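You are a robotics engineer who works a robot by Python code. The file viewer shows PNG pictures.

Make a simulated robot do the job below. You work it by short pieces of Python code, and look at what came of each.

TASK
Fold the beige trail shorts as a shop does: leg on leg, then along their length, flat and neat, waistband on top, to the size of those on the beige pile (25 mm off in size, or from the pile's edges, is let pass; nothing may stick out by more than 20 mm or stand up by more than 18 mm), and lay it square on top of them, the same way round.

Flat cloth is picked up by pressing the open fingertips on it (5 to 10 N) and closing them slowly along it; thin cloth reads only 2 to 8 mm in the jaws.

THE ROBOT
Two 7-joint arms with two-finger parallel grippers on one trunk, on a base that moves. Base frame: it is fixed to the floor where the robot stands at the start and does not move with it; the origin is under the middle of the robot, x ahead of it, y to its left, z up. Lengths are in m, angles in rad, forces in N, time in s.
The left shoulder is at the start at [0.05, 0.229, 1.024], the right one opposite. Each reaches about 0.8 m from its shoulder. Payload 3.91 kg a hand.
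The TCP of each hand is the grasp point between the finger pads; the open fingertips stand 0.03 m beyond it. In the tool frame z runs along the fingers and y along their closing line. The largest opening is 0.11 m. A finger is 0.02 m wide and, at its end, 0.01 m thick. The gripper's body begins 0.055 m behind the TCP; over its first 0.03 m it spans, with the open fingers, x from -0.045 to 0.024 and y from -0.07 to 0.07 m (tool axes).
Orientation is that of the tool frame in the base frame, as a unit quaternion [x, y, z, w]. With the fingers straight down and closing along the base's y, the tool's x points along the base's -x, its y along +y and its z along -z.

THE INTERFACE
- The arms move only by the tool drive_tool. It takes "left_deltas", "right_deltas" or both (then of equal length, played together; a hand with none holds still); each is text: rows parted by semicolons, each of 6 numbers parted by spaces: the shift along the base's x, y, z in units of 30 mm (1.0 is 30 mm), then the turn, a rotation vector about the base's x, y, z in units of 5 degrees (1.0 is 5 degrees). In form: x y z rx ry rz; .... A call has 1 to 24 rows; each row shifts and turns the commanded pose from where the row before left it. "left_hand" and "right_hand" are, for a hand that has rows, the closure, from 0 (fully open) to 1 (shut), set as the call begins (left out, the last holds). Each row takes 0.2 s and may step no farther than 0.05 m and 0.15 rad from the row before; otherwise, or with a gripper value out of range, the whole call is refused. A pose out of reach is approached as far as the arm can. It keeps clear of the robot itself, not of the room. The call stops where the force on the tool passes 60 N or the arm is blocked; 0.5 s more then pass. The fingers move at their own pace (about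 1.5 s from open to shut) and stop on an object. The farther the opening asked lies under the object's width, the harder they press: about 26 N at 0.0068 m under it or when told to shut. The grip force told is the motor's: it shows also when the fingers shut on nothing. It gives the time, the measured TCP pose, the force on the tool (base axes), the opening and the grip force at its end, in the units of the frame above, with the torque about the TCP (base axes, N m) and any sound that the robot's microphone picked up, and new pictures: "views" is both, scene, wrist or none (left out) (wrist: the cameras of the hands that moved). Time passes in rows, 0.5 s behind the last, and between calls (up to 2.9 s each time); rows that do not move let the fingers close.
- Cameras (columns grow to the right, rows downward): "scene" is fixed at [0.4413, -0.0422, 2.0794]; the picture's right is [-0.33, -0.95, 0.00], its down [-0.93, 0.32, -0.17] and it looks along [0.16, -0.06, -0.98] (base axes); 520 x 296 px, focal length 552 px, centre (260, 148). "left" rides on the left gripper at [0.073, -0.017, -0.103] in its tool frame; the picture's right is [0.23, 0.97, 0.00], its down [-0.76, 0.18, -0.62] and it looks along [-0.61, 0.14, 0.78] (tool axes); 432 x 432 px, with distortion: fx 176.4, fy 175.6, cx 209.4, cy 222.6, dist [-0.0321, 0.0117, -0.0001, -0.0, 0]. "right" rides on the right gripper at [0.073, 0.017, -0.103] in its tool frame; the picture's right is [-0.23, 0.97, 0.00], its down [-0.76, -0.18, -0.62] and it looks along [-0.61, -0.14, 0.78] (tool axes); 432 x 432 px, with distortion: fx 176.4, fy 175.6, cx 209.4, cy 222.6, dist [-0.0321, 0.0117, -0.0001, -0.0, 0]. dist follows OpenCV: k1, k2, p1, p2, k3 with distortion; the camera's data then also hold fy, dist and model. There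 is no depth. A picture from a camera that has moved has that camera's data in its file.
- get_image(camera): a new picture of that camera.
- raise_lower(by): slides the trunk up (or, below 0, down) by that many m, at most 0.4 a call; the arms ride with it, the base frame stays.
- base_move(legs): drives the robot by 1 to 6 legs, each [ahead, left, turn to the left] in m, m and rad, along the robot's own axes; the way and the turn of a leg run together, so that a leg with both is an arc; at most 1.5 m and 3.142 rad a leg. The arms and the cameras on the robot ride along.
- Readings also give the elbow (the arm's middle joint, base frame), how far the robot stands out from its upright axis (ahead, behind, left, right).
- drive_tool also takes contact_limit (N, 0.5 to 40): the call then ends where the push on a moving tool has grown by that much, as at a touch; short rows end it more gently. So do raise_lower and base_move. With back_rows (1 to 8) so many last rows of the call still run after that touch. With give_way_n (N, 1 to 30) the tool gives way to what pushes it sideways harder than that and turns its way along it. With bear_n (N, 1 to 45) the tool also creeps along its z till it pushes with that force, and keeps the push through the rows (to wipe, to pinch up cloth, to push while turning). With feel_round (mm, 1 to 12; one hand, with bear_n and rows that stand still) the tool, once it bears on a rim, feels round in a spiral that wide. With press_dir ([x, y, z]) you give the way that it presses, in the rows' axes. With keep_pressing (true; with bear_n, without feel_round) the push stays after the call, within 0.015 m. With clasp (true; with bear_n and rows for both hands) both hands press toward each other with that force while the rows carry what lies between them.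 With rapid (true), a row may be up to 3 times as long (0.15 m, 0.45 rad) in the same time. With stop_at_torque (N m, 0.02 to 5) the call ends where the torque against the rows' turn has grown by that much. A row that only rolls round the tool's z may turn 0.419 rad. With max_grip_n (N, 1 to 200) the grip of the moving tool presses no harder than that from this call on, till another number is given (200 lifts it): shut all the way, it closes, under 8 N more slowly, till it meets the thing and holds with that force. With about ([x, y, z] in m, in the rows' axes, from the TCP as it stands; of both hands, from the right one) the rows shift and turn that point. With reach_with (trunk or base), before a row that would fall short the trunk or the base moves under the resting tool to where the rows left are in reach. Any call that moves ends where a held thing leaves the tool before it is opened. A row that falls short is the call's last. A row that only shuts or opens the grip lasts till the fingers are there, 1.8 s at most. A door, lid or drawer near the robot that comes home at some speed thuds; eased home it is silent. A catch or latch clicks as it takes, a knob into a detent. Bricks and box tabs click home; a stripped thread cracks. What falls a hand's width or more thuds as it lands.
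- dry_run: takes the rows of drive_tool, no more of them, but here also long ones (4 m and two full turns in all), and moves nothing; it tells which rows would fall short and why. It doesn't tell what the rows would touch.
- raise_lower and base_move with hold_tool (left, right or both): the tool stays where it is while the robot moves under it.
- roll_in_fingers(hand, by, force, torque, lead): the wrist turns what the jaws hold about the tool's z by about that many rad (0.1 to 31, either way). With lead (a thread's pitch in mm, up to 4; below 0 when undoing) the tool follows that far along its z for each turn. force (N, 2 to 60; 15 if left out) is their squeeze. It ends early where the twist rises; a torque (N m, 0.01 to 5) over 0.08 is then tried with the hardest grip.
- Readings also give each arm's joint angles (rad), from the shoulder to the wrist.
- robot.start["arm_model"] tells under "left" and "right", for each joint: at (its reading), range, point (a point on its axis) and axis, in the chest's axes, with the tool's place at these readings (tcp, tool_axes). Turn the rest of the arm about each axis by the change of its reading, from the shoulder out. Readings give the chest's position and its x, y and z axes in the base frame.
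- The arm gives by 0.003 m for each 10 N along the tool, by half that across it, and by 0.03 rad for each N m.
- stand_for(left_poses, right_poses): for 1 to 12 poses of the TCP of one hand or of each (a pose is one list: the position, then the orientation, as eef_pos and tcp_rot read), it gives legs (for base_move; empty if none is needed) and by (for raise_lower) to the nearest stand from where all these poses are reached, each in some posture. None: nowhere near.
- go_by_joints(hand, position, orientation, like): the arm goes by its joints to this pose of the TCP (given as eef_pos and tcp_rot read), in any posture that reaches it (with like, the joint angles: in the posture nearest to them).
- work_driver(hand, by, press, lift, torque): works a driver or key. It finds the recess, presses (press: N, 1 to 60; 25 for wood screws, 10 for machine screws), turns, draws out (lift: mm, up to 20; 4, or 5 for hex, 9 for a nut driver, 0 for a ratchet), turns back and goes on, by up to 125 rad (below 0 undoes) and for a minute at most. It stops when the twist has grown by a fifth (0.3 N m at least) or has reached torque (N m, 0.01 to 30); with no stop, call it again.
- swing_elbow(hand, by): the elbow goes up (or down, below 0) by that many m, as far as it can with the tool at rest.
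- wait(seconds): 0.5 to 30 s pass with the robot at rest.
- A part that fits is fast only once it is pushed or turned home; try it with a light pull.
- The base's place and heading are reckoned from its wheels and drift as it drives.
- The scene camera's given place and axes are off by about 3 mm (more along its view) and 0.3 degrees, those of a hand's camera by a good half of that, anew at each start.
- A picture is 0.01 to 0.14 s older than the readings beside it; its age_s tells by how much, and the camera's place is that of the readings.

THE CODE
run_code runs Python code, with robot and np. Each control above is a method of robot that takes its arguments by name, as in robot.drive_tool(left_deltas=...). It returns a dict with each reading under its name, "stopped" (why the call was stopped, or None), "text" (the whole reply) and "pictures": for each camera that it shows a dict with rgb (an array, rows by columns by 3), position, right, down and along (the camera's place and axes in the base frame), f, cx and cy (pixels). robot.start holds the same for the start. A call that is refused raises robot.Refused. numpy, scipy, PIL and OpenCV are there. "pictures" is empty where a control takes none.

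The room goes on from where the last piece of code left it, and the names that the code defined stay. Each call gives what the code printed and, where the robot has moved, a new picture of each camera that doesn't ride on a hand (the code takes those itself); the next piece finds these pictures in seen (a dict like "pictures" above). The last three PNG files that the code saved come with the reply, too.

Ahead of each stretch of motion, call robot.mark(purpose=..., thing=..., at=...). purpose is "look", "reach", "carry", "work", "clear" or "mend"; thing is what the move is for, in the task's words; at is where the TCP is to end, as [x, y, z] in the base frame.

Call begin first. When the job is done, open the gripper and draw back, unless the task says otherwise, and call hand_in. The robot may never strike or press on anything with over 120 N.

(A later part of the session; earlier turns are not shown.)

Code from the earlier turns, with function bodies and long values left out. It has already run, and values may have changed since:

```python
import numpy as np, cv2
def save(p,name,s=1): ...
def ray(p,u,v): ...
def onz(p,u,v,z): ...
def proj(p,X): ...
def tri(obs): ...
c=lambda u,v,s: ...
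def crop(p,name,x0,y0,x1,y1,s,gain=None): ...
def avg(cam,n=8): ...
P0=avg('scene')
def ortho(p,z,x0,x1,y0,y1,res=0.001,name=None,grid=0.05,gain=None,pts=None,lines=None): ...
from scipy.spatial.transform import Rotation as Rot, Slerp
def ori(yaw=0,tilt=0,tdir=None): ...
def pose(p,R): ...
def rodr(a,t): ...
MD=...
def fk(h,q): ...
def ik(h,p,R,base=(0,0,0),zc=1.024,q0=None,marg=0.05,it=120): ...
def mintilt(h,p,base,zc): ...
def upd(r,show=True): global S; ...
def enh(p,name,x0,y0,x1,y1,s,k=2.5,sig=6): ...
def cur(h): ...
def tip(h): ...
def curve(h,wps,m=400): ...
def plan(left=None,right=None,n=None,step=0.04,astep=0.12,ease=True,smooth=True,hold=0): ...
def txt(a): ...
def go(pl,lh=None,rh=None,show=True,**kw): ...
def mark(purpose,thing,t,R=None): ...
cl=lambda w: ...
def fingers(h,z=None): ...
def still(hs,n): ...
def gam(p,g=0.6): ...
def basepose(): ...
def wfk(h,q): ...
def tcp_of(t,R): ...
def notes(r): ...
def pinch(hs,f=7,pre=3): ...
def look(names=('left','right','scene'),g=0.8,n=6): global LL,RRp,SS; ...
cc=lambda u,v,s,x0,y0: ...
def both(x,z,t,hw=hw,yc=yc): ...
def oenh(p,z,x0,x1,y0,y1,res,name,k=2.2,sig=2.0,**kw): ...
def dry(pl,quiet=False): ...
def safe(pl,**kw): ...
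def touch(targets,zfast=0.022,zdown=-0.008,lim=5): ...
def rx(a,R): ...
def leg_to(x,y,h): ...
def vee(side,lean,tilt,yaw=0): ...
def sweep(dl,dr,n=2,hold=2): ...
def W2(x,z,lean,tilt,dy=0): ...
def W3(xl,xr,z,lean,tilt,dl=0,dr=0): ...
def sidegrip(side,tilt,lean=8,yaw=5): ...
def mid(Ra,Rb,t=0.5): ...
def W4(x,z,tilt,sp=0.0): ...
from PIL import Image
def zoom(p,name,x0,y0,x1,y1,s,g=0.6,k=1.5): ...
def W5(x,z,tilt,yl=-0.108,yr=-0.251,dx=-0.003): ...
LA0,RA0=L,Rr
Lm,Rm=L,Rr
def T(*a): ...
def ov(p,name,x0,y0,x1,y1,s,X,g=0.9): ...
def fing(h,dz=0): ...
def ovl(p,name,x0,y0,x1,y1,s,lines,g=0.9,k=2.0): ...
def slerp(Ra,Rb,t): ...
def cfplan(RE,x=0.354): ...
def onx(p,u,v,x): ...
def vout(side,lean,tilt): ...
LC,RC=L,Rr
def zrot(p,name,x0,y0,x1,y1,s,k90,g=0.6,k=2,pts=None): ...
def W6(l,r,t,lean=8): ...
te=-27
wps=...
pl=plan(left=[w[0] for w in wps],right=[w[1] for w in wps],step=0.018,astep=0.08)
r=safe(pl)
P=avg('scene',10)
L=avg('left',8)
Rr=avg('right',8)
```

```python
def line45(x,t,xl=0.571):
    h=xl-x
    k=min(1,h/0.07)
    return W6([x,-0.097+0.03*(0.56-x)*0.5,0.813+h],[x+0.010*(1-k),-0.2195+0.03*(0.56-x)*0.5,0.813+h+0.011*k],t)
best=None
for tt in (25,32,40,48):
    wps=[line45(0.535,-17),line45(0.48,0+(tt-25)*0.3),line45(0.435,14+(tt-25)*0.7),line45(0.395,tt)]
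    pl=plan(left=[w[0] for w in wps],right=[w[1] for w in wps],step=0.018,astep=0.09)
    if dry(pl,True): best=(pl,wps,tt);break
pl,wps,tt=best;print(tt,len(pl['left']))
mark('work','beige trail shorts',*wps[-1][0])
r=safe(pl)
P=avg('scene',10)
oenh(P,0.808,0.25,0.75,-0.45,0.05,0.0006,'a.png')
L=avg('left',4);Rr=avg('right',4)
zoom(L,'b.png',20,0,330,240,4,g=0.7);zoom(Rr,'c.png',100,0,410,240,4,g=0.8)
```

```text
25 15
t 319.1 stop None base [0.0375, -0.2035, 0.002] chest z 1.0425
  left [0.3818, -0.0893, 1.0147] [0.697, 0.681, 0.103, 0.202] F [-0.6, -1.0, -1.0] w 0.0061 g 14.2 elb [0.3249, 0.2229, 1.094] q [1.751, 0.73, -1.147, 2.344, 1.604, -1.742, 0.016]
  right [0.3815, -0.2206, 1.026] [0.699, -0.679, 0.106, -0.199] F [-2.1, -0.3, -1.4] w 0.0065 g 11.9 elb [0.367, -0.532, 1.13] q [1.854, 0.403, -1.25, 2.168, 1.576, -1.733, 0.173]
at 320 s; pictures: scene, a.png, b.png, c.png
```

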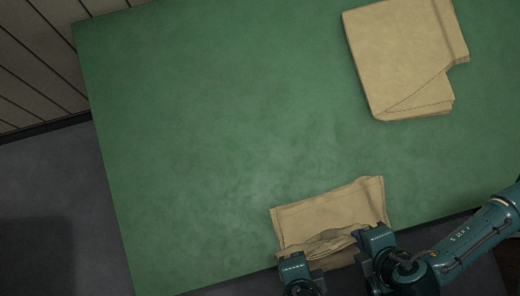

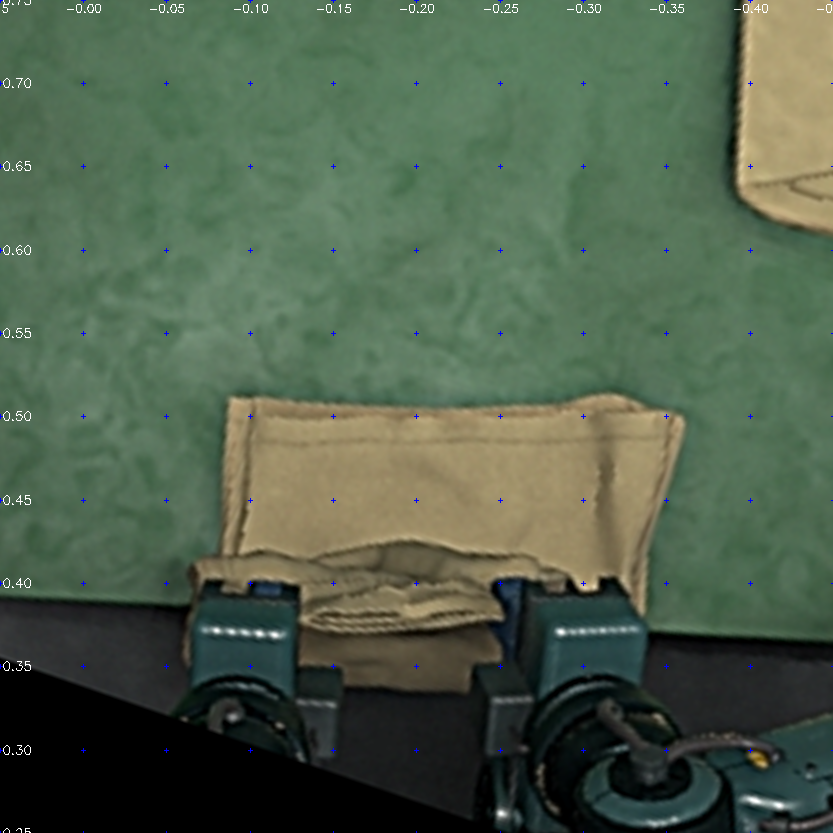

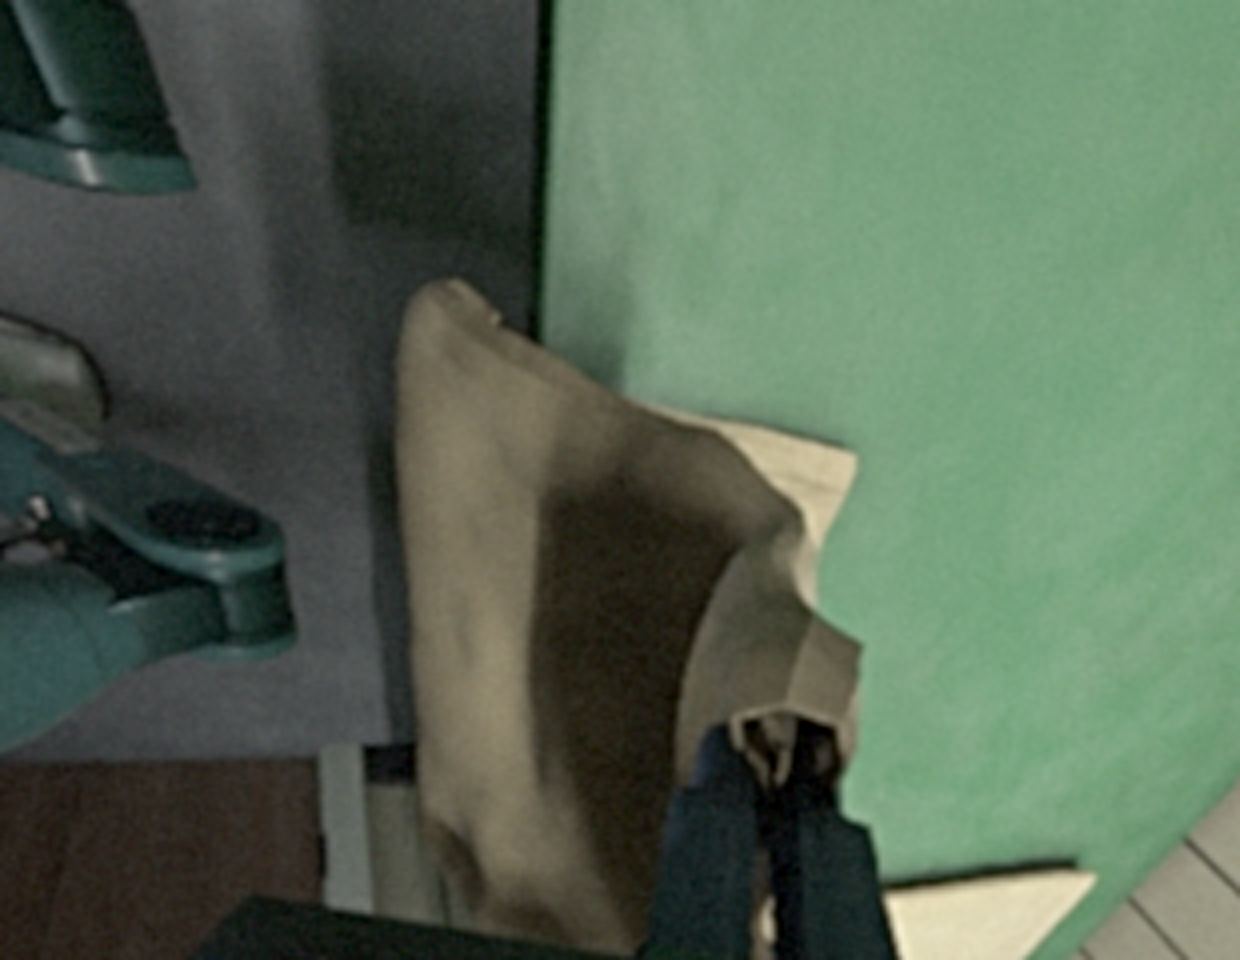

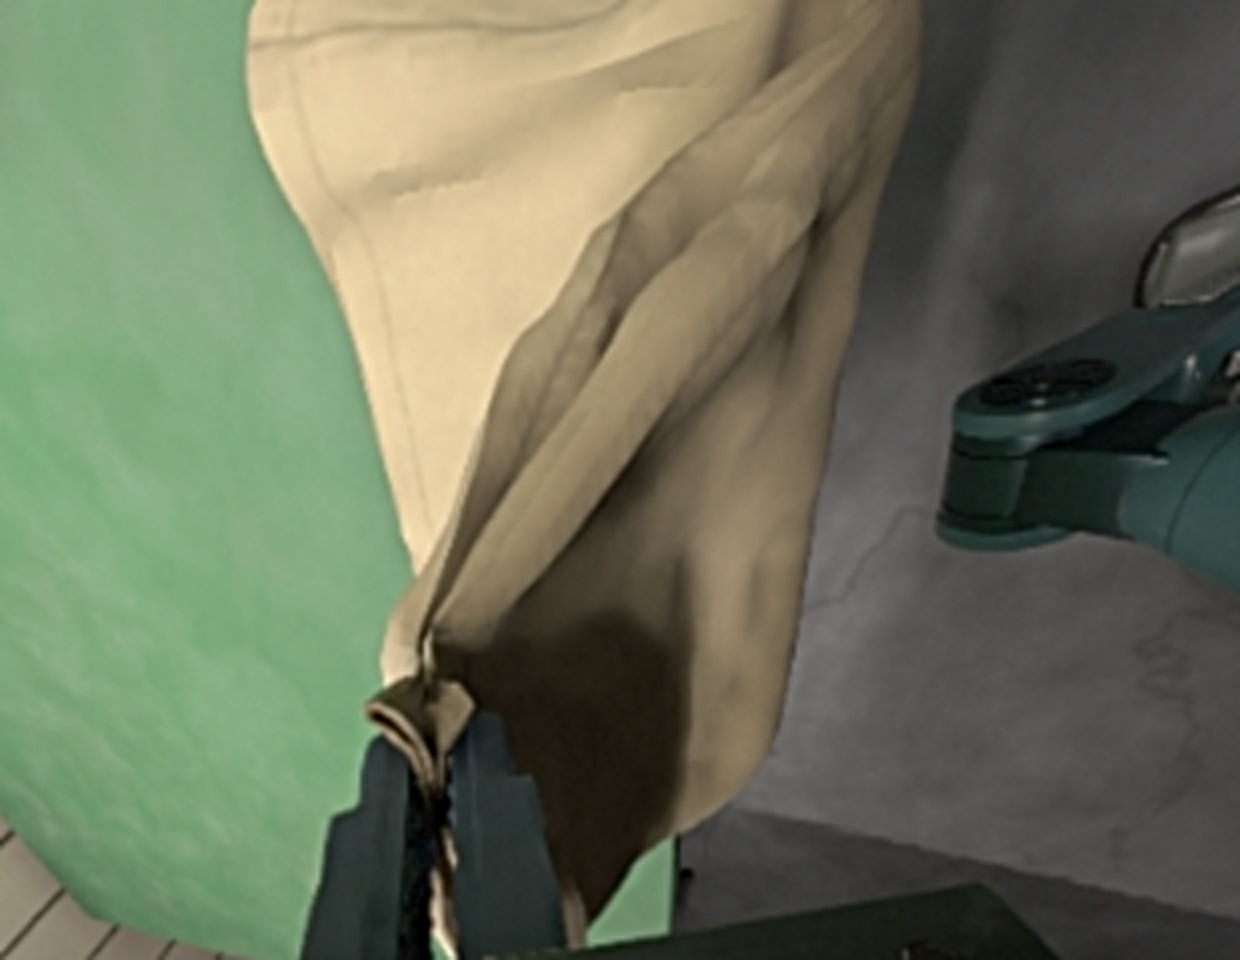

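```python
wps=[line45(0.435,12),line45(0.48,-4),line45(0.53,-20),W6([0.556,-0.097,0.824],[0.565,-0.2195,0.824],-28)]
pl=plan(left=[w[0] for w in wps],right=[w[1] for w in wps],step=0.018,astep=0.08)
mark('work','beige trail shorts',*wps[-1][0])
r=safe(pl)
P=avg('scene',10)
oenh(P,0.812,0.25,0.75,-0.45,0.05,0.0006,'a.png',lines=fingers('left')+fingers('right'))
L=avg('left',6);Rr=avg('right',6)
zrot(L,'b.png',20,30,280,240,5,0,g=0.8);zrot(Rr,'c.png',150,0,430,240,4,0,g=0.9)
```

```text
t 323.9 stop None base [0.0375, -0.2034, 0.002] chest z 1.0425
  left [0.5698, -0.0931, 0.8504] [0.675, 0.694, -0.216, -0.123] F [0.3, -0.5, 0.6] w 0.0061 g 14.5 elb [0.3931, 0.0739, 1.0091] q [1.45, 0.206, -1.368, 0.78, 1.754, -1.936, -0.904]
  right [0.5784, -0.2235, 0.8507] [-0.674, 0.696, 0.216, -0.119] F [-0.4, 1.2, 1.2] w 0.0068 g 12.4 elb [0.3939, -0.379, 1.0222] q [1.492, -0.096, -1.401, 0.417, 1.751, -1.908, -0.969]
at 324 s; pictures: scene, a.png, b.png, c.png
```

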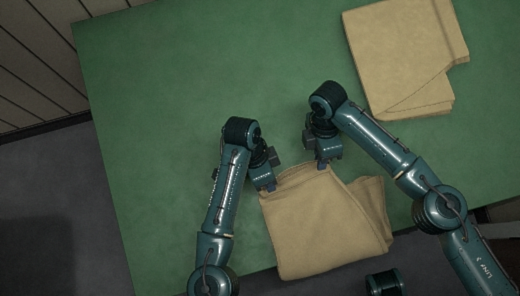

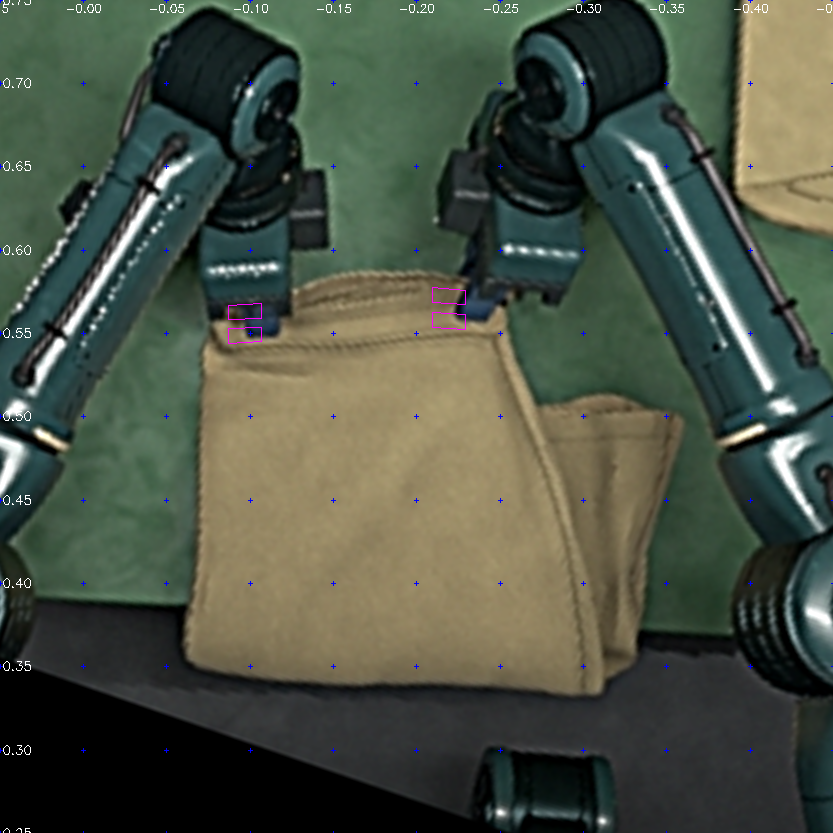

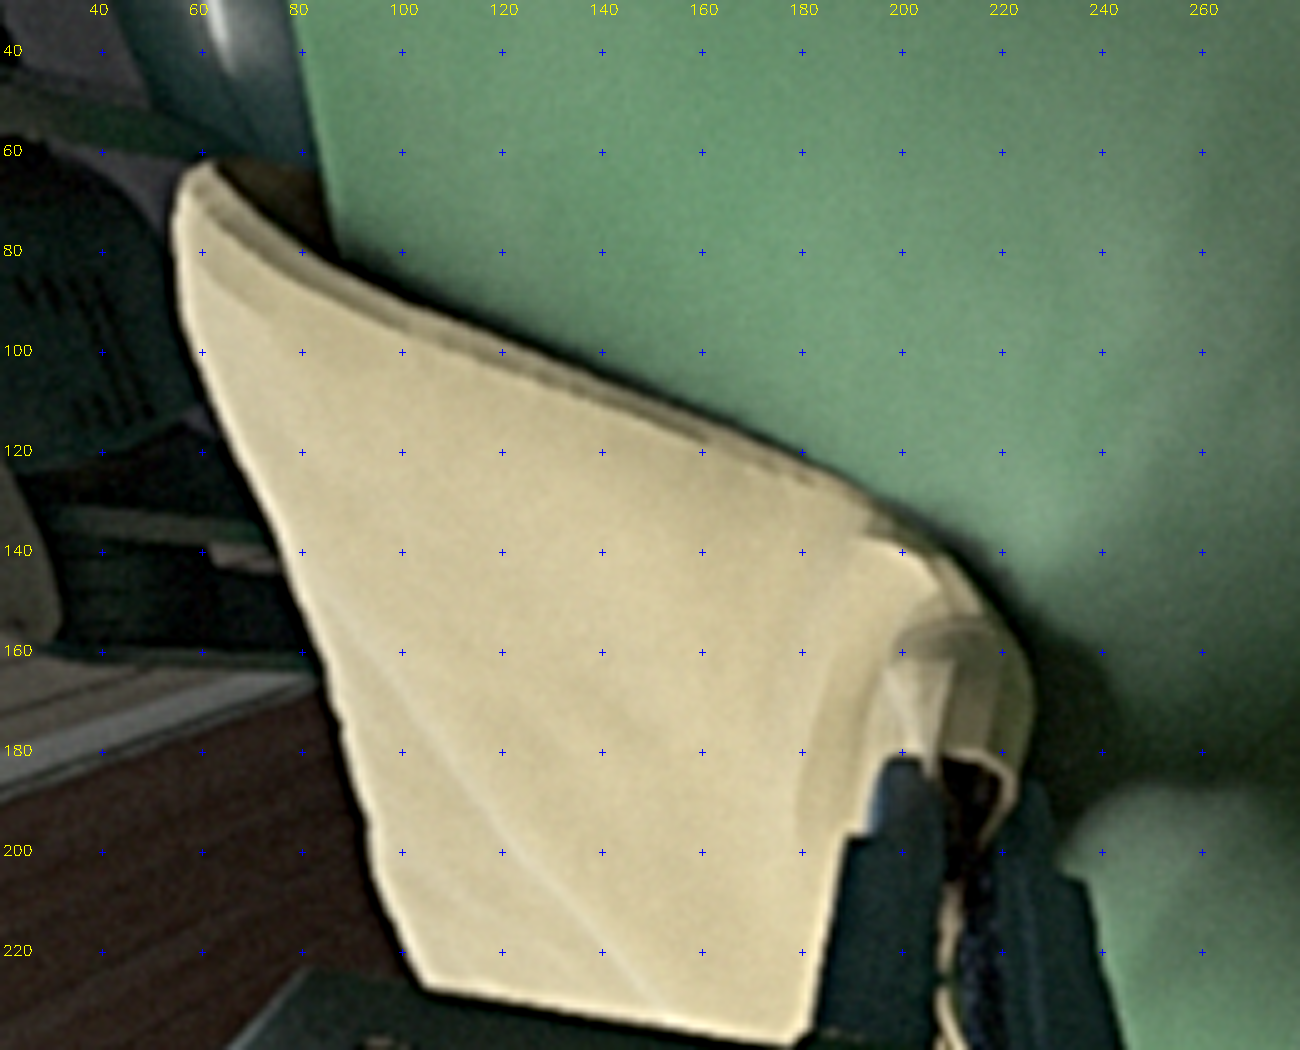

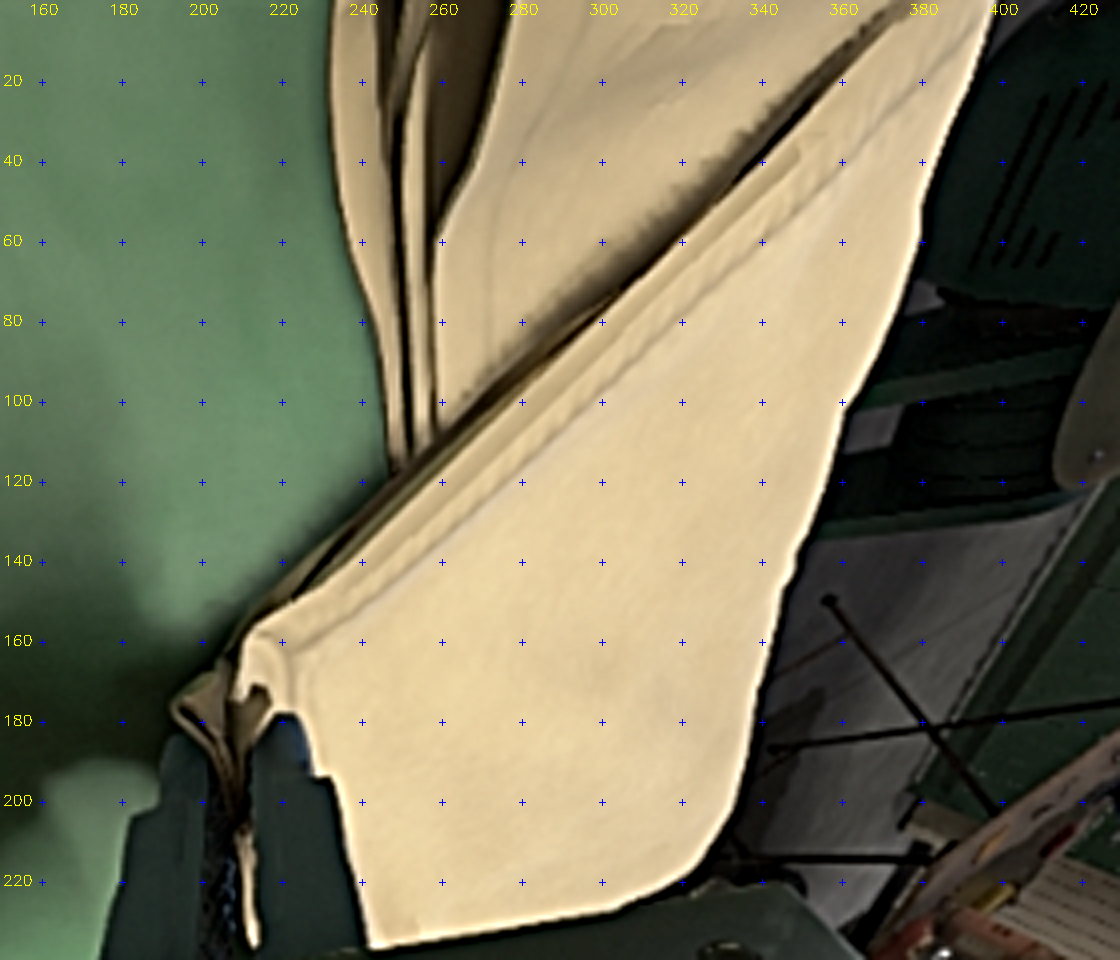

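```python
tl,tr=tip('left'),tip('right')
wps=[W6(tl+[0.014,0,0.010],tr+[0.012,0,0.010],-23),W6(tl+[0.03,0,0.035],tr+[0.024,0,0.035],-15),W6(tl+[0.032,0,0.06],tr+[0.026,0,0.06],-6)]
pl=plan(left=[w[0] for w in wps],right=[w[1] for w in wps],step=0.012,astep=0.07)
for h in pl: pl[h]=np.vstack([np.zeros((2,6)),pl[h]])
mark('clear','beige trail shorts',*wps[-1][0])
r=safe(pl,lh=cl(0.028),rh=cl(0.028))
P=avg('scene',10)
oenh(P,0.812,0.25,0.75,-0.45,0.05,0.0006,'a.png')
L=avg('left',6);Rr=avg('right',6)
zrot(L,'b.png',20,30,280,240,5,0,g=0.8);zrot(Rr,'c.png',150,0,430,240,4,0,g=0.9)
```

```text
t 327.1 stop None base [0.0375, -0.2034, 0.002] chest z 1.0387
  left [0.591, -0.0926, 0.9131] [0.701, 0.708, -0.087, 0.011] F [0.4, -0.7, -0.3] w 0.0281 g 0.1 elb [0.3842, 0.1229, 1.045] q [1.58, 0.367, -1.368, 1.134, 1.667, -1.738, -0.77]
  right [0.5941, -0.2241, 0.9131] [-0.701, 0.708, 0.085, 0.009] F [-0.3, -0.2, 0.2] w 0.0277 g 0.0 elb [0.397, -0.452, 1.059] q [1.628, 0.143, -1.445, 0.958, 1.712, -1.686, -0.721]
at 327 s; pictures: scene, a.png, b.png, c.png
```

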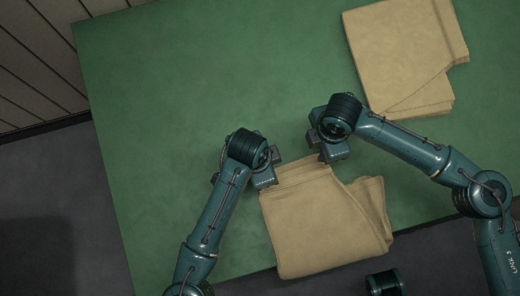

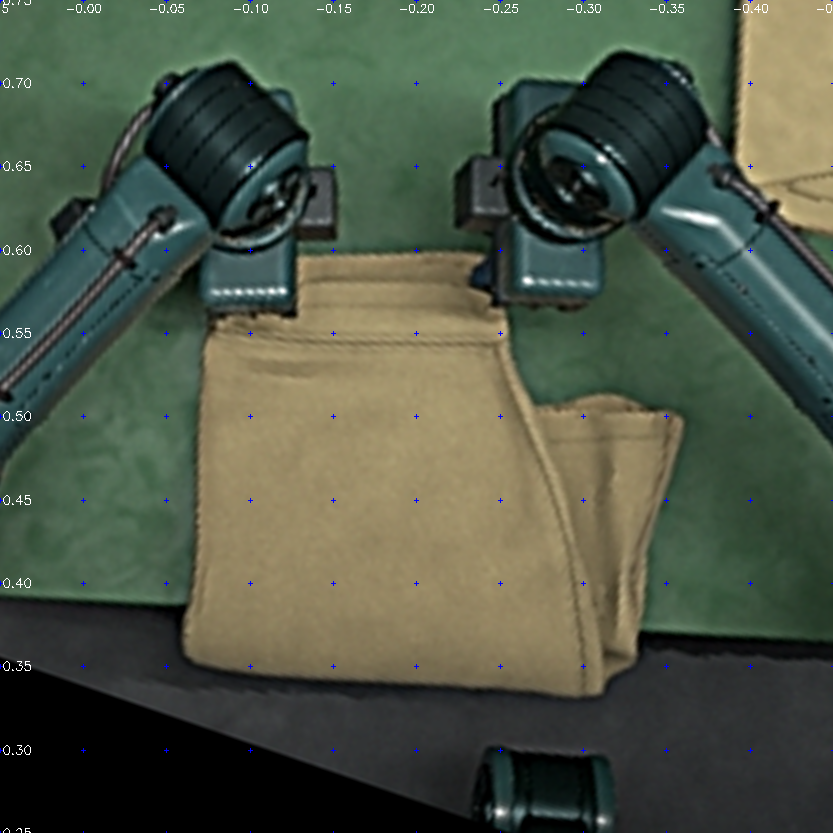

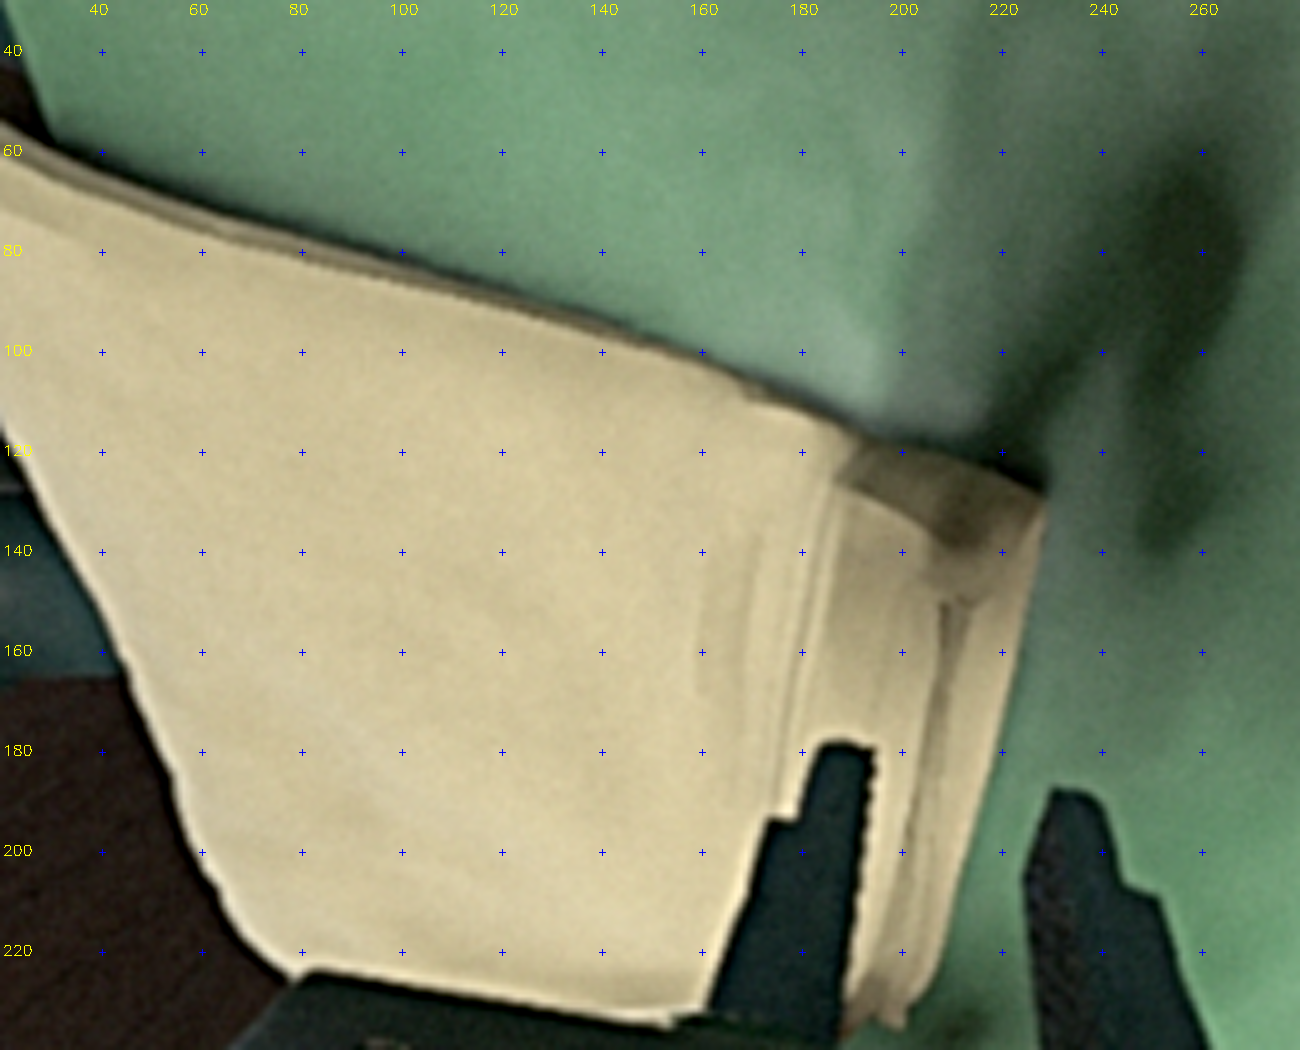

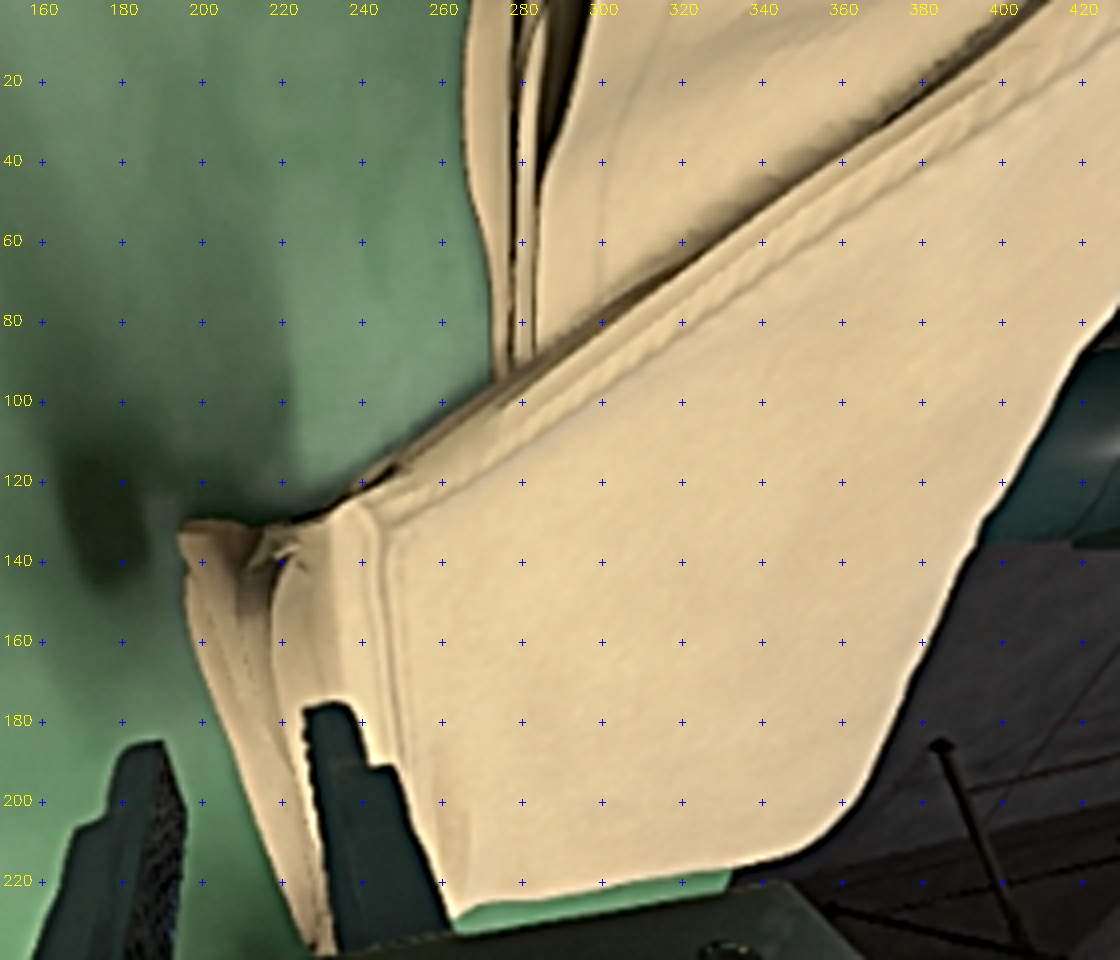

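```python
def NR(side,skew,tilt,turn=0):
    return Rot.from_euler('z',turn,degrees=True)*vout(side,-skew if side=='left' else skew,tilt)
def seq(skew,bA,bB,zA,zB,t0=40,t1=48):
    out=[]
    for x,z,t in ((0.28,0.775,105),(0.355,0.795,105),(0.40,0.88,80),(0.46,1.0,58),(0.50,1.11,45)):
        out.append((bA,zA,[x,-0.088,z],[x,-0.268,z],t,0))
    for y,z,t in ((-0.66,1.12,t0),(-0.58,1.0,t0+2),(-0.5,0.92,t1-2),(-0.423,0.845,t1),(-0.38,0.86,t1)):
        out.append((bB,zB,[0.857+(y+0.423)*0.05,y,z],[0.678+(y+0.423)*0.05,y+0.013,z],t,-93))
    return out
def evalseq(skew,sq,verbose=False):
    worst=[]
    for h,k in (('left',2),('right',3)):
        q=np.array([0.9,0.55,-1.7,1.9,-0.8,-1.4,0.2]); w=0; 
        for s in sq:
            Rt=NR(h,skew,s[4],s[5])
            q,e,el=ik(h,tcp_of(np.array(s[k]),Rt),Rt,base=s[0],zc=s[1],q0=q)
            m=np.minimum(q-MD[h]['rg'][:,0],MD[h]['rg'][:,1]-q)
            if verbose: print(h,np.round(s[k],3),s[4],q,round(e,4),el)
            w=max(w,e)
        worst.append(round(w,4))
    return worst
for skew in (20,30,40):
    for bB in ((0.2,-0.43,0),(0.2,-0.43,-0.15),(0.19,-0.43,-0.26),(0.19,-0.40,-0.35)):
        print(skew,bB,evalseq(skew,seq(skew,(-0.2,-0.29,0),bB,1.04,1.04)),evalseq(skew,seq(skew,(-0.2,-0.29,0),bB,1.04,1.12)))
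evalseq(35,seq(35,(-0.2,-0.29,0),(0.19,-0.43,-0.2),1.04,1.1),True)
```

```text
20 (0.2, -0.43, 0) [np.float64(0.0402), np.float64(0.0331)] [np.float64(0.0233), np.float64(0.0338)]
20 (0.2, -0.43, -0.15) [np.float64(0.0834), np.float64(0.0676)] [np.float64(0.0002), np.float64(0.0681)]
20 (0.19, -0.43, -0.26) [np.float64(0.0936), np.float64(0.0959)] [np.float64(0.0002), np.float64(0.0998)]
20 (0.19, -0.4, -0.35) [np.float64(0.0003), np.float64(0.0967)] [np.float64(0.0002), np.float64(0.1017)]
30 (0.2, -0.43, 0) [np.float64(0.022), np.float64(0.022)] [np.float64(0.0054), np.float64(0.0228)]
30 (0.2, -0.43, -0.15) [np.float64(0.0003), np.float64(0.0544)] [np.float64(0.0003), np.float64(0.0541)]
30 (0.19, -0.43, -0.26) [np.float64(0.0003), np.float64(0.0805)] [np.float64(0.0003), np.float64(0.0826)]
30 (0.19, -0.4, -0.35) [np.float64(0.0003), np.float64(0.0802)] [np.float64(0.0003), np.float64(0.0833)]
40 (0.2, -0.43, 0) [np.float64(0.0076), np.float64(0.2186)] [np.float64(0.0003), np.float64(0.2494)]
40 (0.2, -0.43, -0.15) [np.float64(0.0002), np.float64(0.2217)] [np.float64(0.0002), np.float64(0.2562)]
40 (0.19, -0.43, -0.26) [np.float64(0.0002), np.float64(0.2314)] [np.float64(0.0002), np.float64(0.2372)]
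40 (0.19, -0.4, -0.35) [np.float64(0.0002), np.float64(0.2256)] [np.float64(0.0002), np.float64(0.2283)]
left [ 0.28  -0.088  0.775] 105 [ 0.614  0.47  -1.478  1.707 -1.045 -1.957  0.3  ] 0.0 [0.016 0.062 0.808]
left [ 0.355 -0.088  0.795] 105 [ 0.727  0.409 -1.402  1.536 -0.94  -1.804  0.318] 0.0002 [0.047 0.044 0.824]
left [ 0.4   -0.088  0.88 ] 80 [ 0.925  0.428 -1.18   1.745 -0.453 -1.789 -0.242] 0.0 [0.086 0.051 0.872]
left [ 0.46  -0.088  1.   ] 58 [ 1.291  0.263 -0.963  1.438 -0.015 -1.866 -0.73 ] 0.0 [0.145 0.004 0.967]
left [ 0.5   -0.088  1.11 ] 45 [ 1.684  0.029 -0.888  0.782  0.149 -1.79  -1.044] 0.0001 [ 0.157 -0.068  1.088]
left [ 0.845 -0.66   1.12 ] 40 [ 1.544 -0.121 -0.774  0.886  0.793 -1.264 -1.976] 0.0 [ 0.575 -0.326  1.106]
left [ 0.849 -0.58   1.   ] 42 [ 1.178  0.173 -0.787  1.327  0.763 -1.19  -1.945] 0.0003 [ 0.576 -0.234  0.995]
left [ 0.853 -0.5    0.92 ] 46 [ 0.928  0.397 -0.724  1.486  0.848 -1.015 -2.047] 0.0 [ 0.543 -0.158  0.938]
left [ 0.857 -0.423  0.845] 48 [ 0.737  0.562 -0.67   1.479  1.024 -0.82  -2.261] 0.0001 [ 0.504 -0.102  0.911]
left [ 0.859 -0.38   0.86 ] 48 [ 0.726  0.661 -0.624  1.511  1.14  -0.843 -2.331] 0.0001 [ 0.496 -0.074  0.922]
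right [ 0.28  -0.268  0.775] 105 [ 0.942  0.521 -1.894  1.749 -1.282 -1.075  0.52 ] 0.0001 [ 0.071 -0.657  0.871]
right [ 0.355 -0.268  0.795] 105 [ 1.046  0.474 -1.844  1.579 -1.246 -0.943  0.659] 0.0003 [ 0.094 -0.643  0.893]
right [ 0.4   -0.268  0.88 ] 80 [ 1.416  0.552 -1.793  1.788 -0.313 -0.656  0.351] 0.0002 [ 0.12  -0.665  0.994]
right [ 0.46  -0.268  1.   ] 58 [ 2.188  0.272 -2.336  1.483  1.021 -0.122  0.085] 0.0002 [ 0.105 -0.588  1.204]
right [ 0.5   -0.268  1.11 ] 45 [ 2.261  0.04  -2.462  0.85  -0.104  0.668  1.561] 0.0002 [ 0.099 -0.519  1.226]
right [ 0.666 -0.647  1.12 ] 40 [ 2.735  0.092 -2.516  1.45  -0.757  1.162  2.952] 0.1413 [ 0.325 -0.708  1.378]
right [ 0.67  -0.567  1.   ] 42 [ 2.592 -0.113 -2.516  1.497 -0.613  0.96   2.952] 0.1802 [ 0.373 -0.653  1.353]
right [ 0.674 -0.487  0.92 ] 46 [ 2.917 -0.351 -2.516  2.137  0.417 -0.002  2.952] 0.1944 [ 0.295 -0.565  1.376]
right [ 0.678 -0.41   0.845] 48 [ 2.917 -0.351 -2.516  2.083  0.244  0.141  2.952] 0.2475 [ 0.295 -0.565  1.376]
right [ 0.68  -0.367  0.86 ] 48 [ 2.917 -0.351 -2.496  2.016  0.215  0.197  2.952] 0.2571 [ 0.294 -0.564  1.376]
at 327 s; pictures: none, as the robot has not moved
```

```python
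def path(h,skew,bA,bB,zA,zB,t0,t1):
    y0=-0.088 if h=='left' else -0.268
    o=[(bA,zA,[x,y0,z],t,0) for x,z,t in ((0.28,0.775,105),(0.355,0.795,105),(0.40,0.88,75),(0.44,1.0,50),(0.46,1.1,t0))]
    x0,dy=(0.857,0) if h=='left' else (0.678,0.013)
    rel=np.array([x0-0.012,-0.66+dy,0])-[bB[0],bB[1],0]; rel=rodr([0,0,1],-bB[2])@rel+[bA[0],bA[1],1.12]
    a=np.array([0.46,y0,1.1]); tn=-93-np.degrees(bB[2])
    o+=[(bA,zB,list(a+(rel-a)*s),t0,tn*s) for s in (0.33,0.66,1)]
    o+=[(bB,zB,[x0+(y+0.423)*0.05,y+dy,z],t,-93) for y,z,t in ((-0.66,1.12,t0),(-0.58,1.0,t0),(-0.5,0.92,(t0+t1)/2),(-0.423,0.845,t1),(-0.385,0.865,t1))]
    return o
def ev(h,skew,pp,verbose=False):
    q=np.array([0.8,0.5,-1.5,1.8,-1.0,-1.4,0.2]);w=0;q4=9;q6=(0,-9);ey=0
    for b_,z_,t_,tl_,tn in pp:
        Rt=NR(h,skew,tl_,tn)
        q,e,el=ik(h,tcp_of(np.array(t_),Rt),Rt,base=b_,zc=z_,q0=q)
        w=max(w,e);q4=min(q4,q[3]);q6=(min(q6[0],q[5]),max(q6[1],q[5]));ey=min(ey,el[1])
        if verbose: print(h,np.round(t_,3),tl_,round(tn),q,round(e,4),el)
    return np.round([w,q4,q6[0],q6[1],ey],3)
for bB in ((0.205,-0.40,-0.05),(0.2,-0.41,-0.14),(0.195,-0.39,-0.22),(0.19,-0.37,-0.3)):
    print(bB,'L',ev('left',32,path('left',32,(-0.2,-0.29,0),bB,1.04,1.1,50,50)),'R',ev('right',18,path('right',18,(-0.2,-0.29,0),bB,1.04,1.1,32,38)))
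bB=(0.2,-0.41,-0.14)
ev('left',32,path('left',32,(-0.2,-0.29,0),bB,1.04,1.1,50,50),True);ev('right',18,path('right',18,(-0.2,-0.29,0),bB,1.04,1.1,32,38),True)
```

```text
(0.205, -0.4, -0.05) L [ 0.     0.597 -1.957 -0.789 -0.308] R [ 0.     0.754 -1.957 -1.073 -0.79 ]
(0.2, -0.41, -0.14) L [ 0.     0.836 -1.957 -0.793 -0.3  ] R [ 0.027  0.754 -1.957 -1.073 -0.784]
(0.195, -0.39, -0.22) L [ 0.     0.858 -1.957 -0.773 -0.294] R [ 0.035  0.754 -1.957 -1.073 -0.769]
(0.19, -0.37, -0.3) L [ 0.     0.877 -1.957 -0.755 -0.289] R [ 0.043  0.754 -1.957 -1.073 -0.751]
left [ 0.28  -0.088  0.775] 105 0 [ 0.555  0.497 -1.423  1.733 -1.109 -1.874  0.284] 0.0001 [0.001 0.069 0.802]
left [ 0.355 -0.088  0.795] 105 0 [ 0.675  0.435 -1.349  1.568 -1.001 -1.727  0.299] 0.0002 [0.034 0.052 0.817]
left [ 0.4   -0.088  0.88 ] 75 0 [ 0.891  0.437 -1.094  1.794 -0.391 -1.754 -0.355] 0.0 [0.08  0.054 0.866]
left [ 0.44  -0.088  1.   ] 50 0 [ 1.297  0.272 -0.897  1.486  0.09  -1.957 -0.835] 0.0003 [0.145 0.007 0.97 ]
left [ 0.46  -0.088  1.1  ] 50 0 [ 1.561  0.197 -0.899  1.234  0.192 -1.938 -0.936] 0.0 [ 0.157 -0.016  1.049]
left [ 0.464 -0.207  1.107] 50 -28 [ 1.406  0.165 -0.897  1.431  0.315 -1.702 -1.056] 0.0 [ 0.156 -0.026  1.062]
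left [ 0.469 -0.325  1.113] 50 -56 [ 1.424  0.054 -0.87   1.312  0.543 -1.398 -1.358] 0.0 [ 0.159 -0.059  1.067]
left [ 0.474 -0.448  1.12 ] 50 -85 [ 1.534 -0.173 -0.811  0.836  0.939 -1.089 -1.955] 0.0001 [ 0.153 -0.129  1.103]
left [ 0.845 -0.66   1.12 ] 50 -93 [ 1.534 -0.173 -0.811  0.836  0.939 -1.089 -1.955] 0.0002 [ 0.572 -0.3    1.103]
left [ 0.849 -0.58   1.   ] 50 -93 [ 1.197  0.114 -0.851  1.249  0.896 -1.031 -1.94 ] 0.0002 [ 0.575 -0.211  0.999]
left [ 0.853 -0.5    0.92 ] 50.0 -93 [ 0.995  0.325 -0.826  1.394  0.965 -0.928 -2.065] 0.0 [ 0.549 -0.142  0.949]
left [ 0.857 -0.423  0.845] 50 -93 [ 0.832  0.486 -0.793  1.397  1.121 -0.793 -2.291] 0.0001 [ 0.515 -0.089  0.921]
left [ 0.859 -0.385  0.865] 50 -93 [ 0.835  0.575 -0.752  1.443  1.211 -0.835 -2.337] 0.0001 [ 0.51  -0.064  0.931]
right [ 0.28  -0.268  0.775] 105 0 [ 0.732  0.389 -1.708  1.7   -1.228 -1.277  0.305] 0.0 [ 0.045 -0.618  0.819]
right [ 0.355 -0.268  0.795] 105 0 [ 0.845  0.354 -1.642  1.554 -1.141 -1.137  0.385] 0.0002 [ 0.072 -0.608  0.842]
right [ 0.4   -0.268  0.88 ] 75 0 [ 1.148  0.414 -1.424  1.816 -0.062 -1.073 -0.13 ] 0.0 [ 0.117 -0.625  0.923]
right [ 0.44  -0.268  1.   ] 50 0 [ 1.55   0.296 -1.239  1.485  0.89  -1.222 -0.532] 0.0 [ 0.152 -0.591  1.04 ]
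right [ 0.46  -0.268  1.1  ] 32 0 [ 1.847  0.012 -1.119  0.754  1.301 -1.46  -0.919] 0.0003 [ 0.146 -0.505  1.133]
right [ 0.405 -0.331  1.107] 32 -28 [ 1.757  0.267 -1.235  1.373  1.126 -1.645 -0.151] 0.0 [ 0.147 -0.583  1.163]
right [ 0.351 -0.394  1.113] 32 -56 [ 1.814  0.336 -1.276  1.554  1.128 -1.957  0.354] 0.0002 [ 0.139 -0.603  1.178]
right [ 0.295 -0.46   1.12 ] 32 -85 [ 2.174  0.417 -1.715  1.629  1.553 -1.955  0.88 ] 0.0001 [ 0.091 -0.626  1.263]
right [ 0.666 -0.647  1.12 ] 32 -93 [ 2.174  0.417 -1.715  1.629  1.553 -1.955  0.88 ] 0.0002 [ 0.442 -0.784  1.263]
right [ 0.67  -0.567  1.   ] 32 -93 [ 1.978  0.207 -1.796  1.659  1.489 -1.838  1.17 ] 0.0 [ 0.493 -0.727  1.218]
right [ 0.674 -0.487  0.92 ] 35.0 -93 [ 1.823 -0.092 -1.881  1.444  1.434 -1.803  1.277] 0.0 [ 0.52  -0.639  1.171]
right [ 0.678 -0.41   0.845] 38 -93 [ 1.425 -0.351 -1.714  1.058  1.004 -1.957  1.164] 0.0018 [ 0.513 -0.559  1.056]
right [ 0.68  -0.372  0.865] 38 -93 [ 1.436 -0.351 -1.632  1.108  0.971 -1.957  1.163] 0.0275 [ 0.514 -0.559  1.061]
at 327 s; pictures: none, as the robot has not moved
```

```python
L=avg('left',4)
zoom(L,'a.png',0,0,432,432,2,g=0.5)
zoom(LA0,'b.png',0,0,432,300,3,g=0.45)
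print(L['position'],L['along'])
zoom(P0,'c.png',0,0,520,296,2,g=0.55)
```

```text
[ 0.585 -0.008  1.006] [ 0.068 -0.711 -0.7  ]
at 327 s; pictures: a.png, b.png, c.png
```

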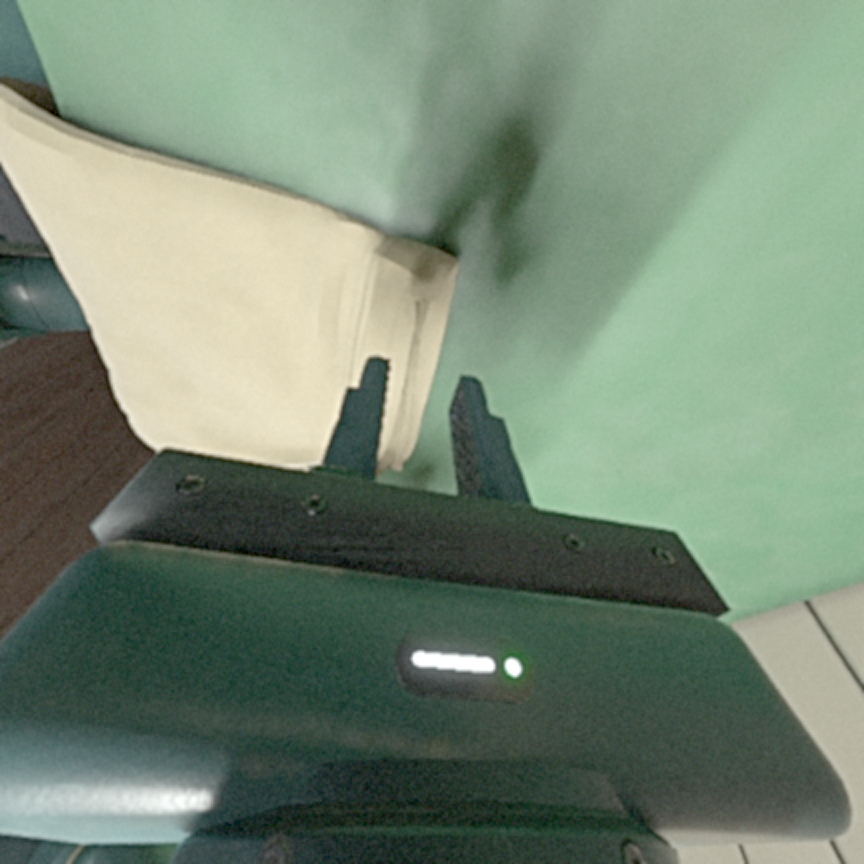

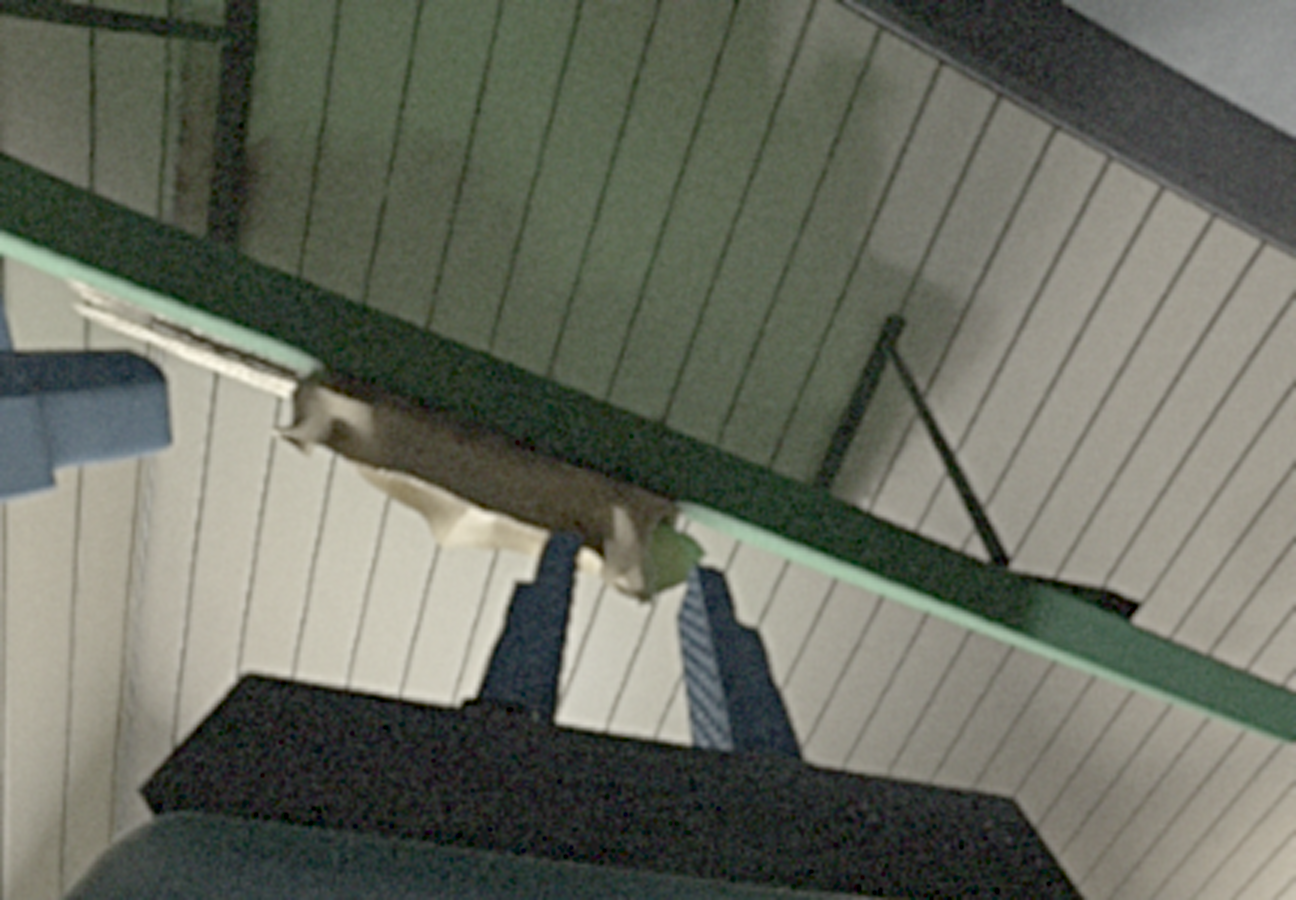

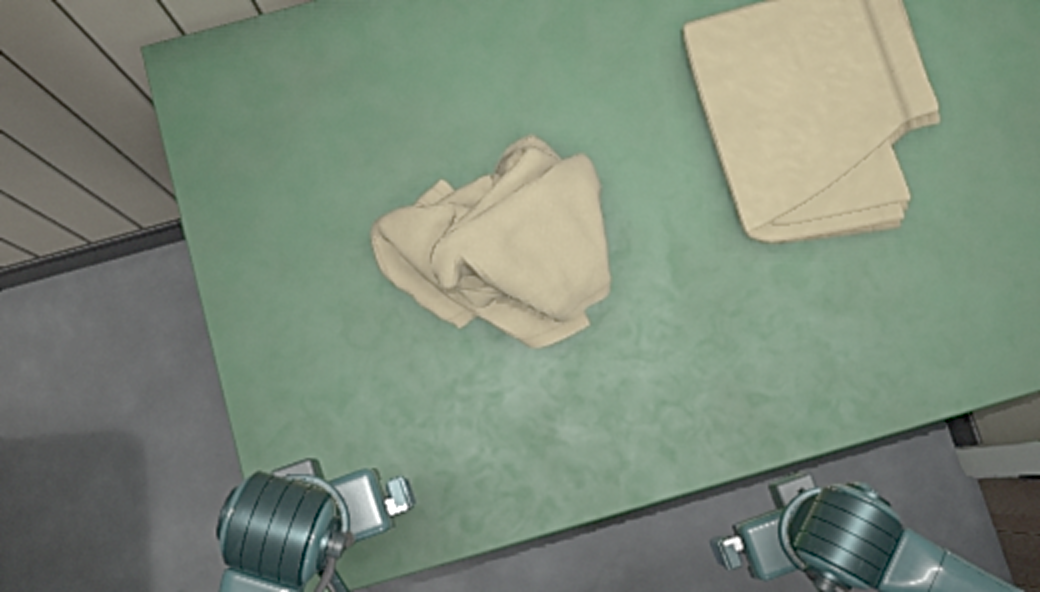

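```python
for uv in ((473,213),(478,226),(483,238),(506,294)): print(uv,onz(P0,*uv,0.0))
zoom(P0,'a.png',440,180,520,296,7,g=0.45)
zoom(LC,'b.png',0,0,432,432,2,g=0.5)
zoom(Lm,'c.png',0,0,432,432,2,g=0.5)
```

```text
(473, 213) [ 0.292 -0.835  0.   ]
(478, 226) [ 0.241 -0.833  0.   ]
(483, 238) [ 0.195 -0.834  0.   ]
(506, 294) [-0.019 -0.834  0.   ]
at 327 s; pictures: a.png, b.png, c.png
```

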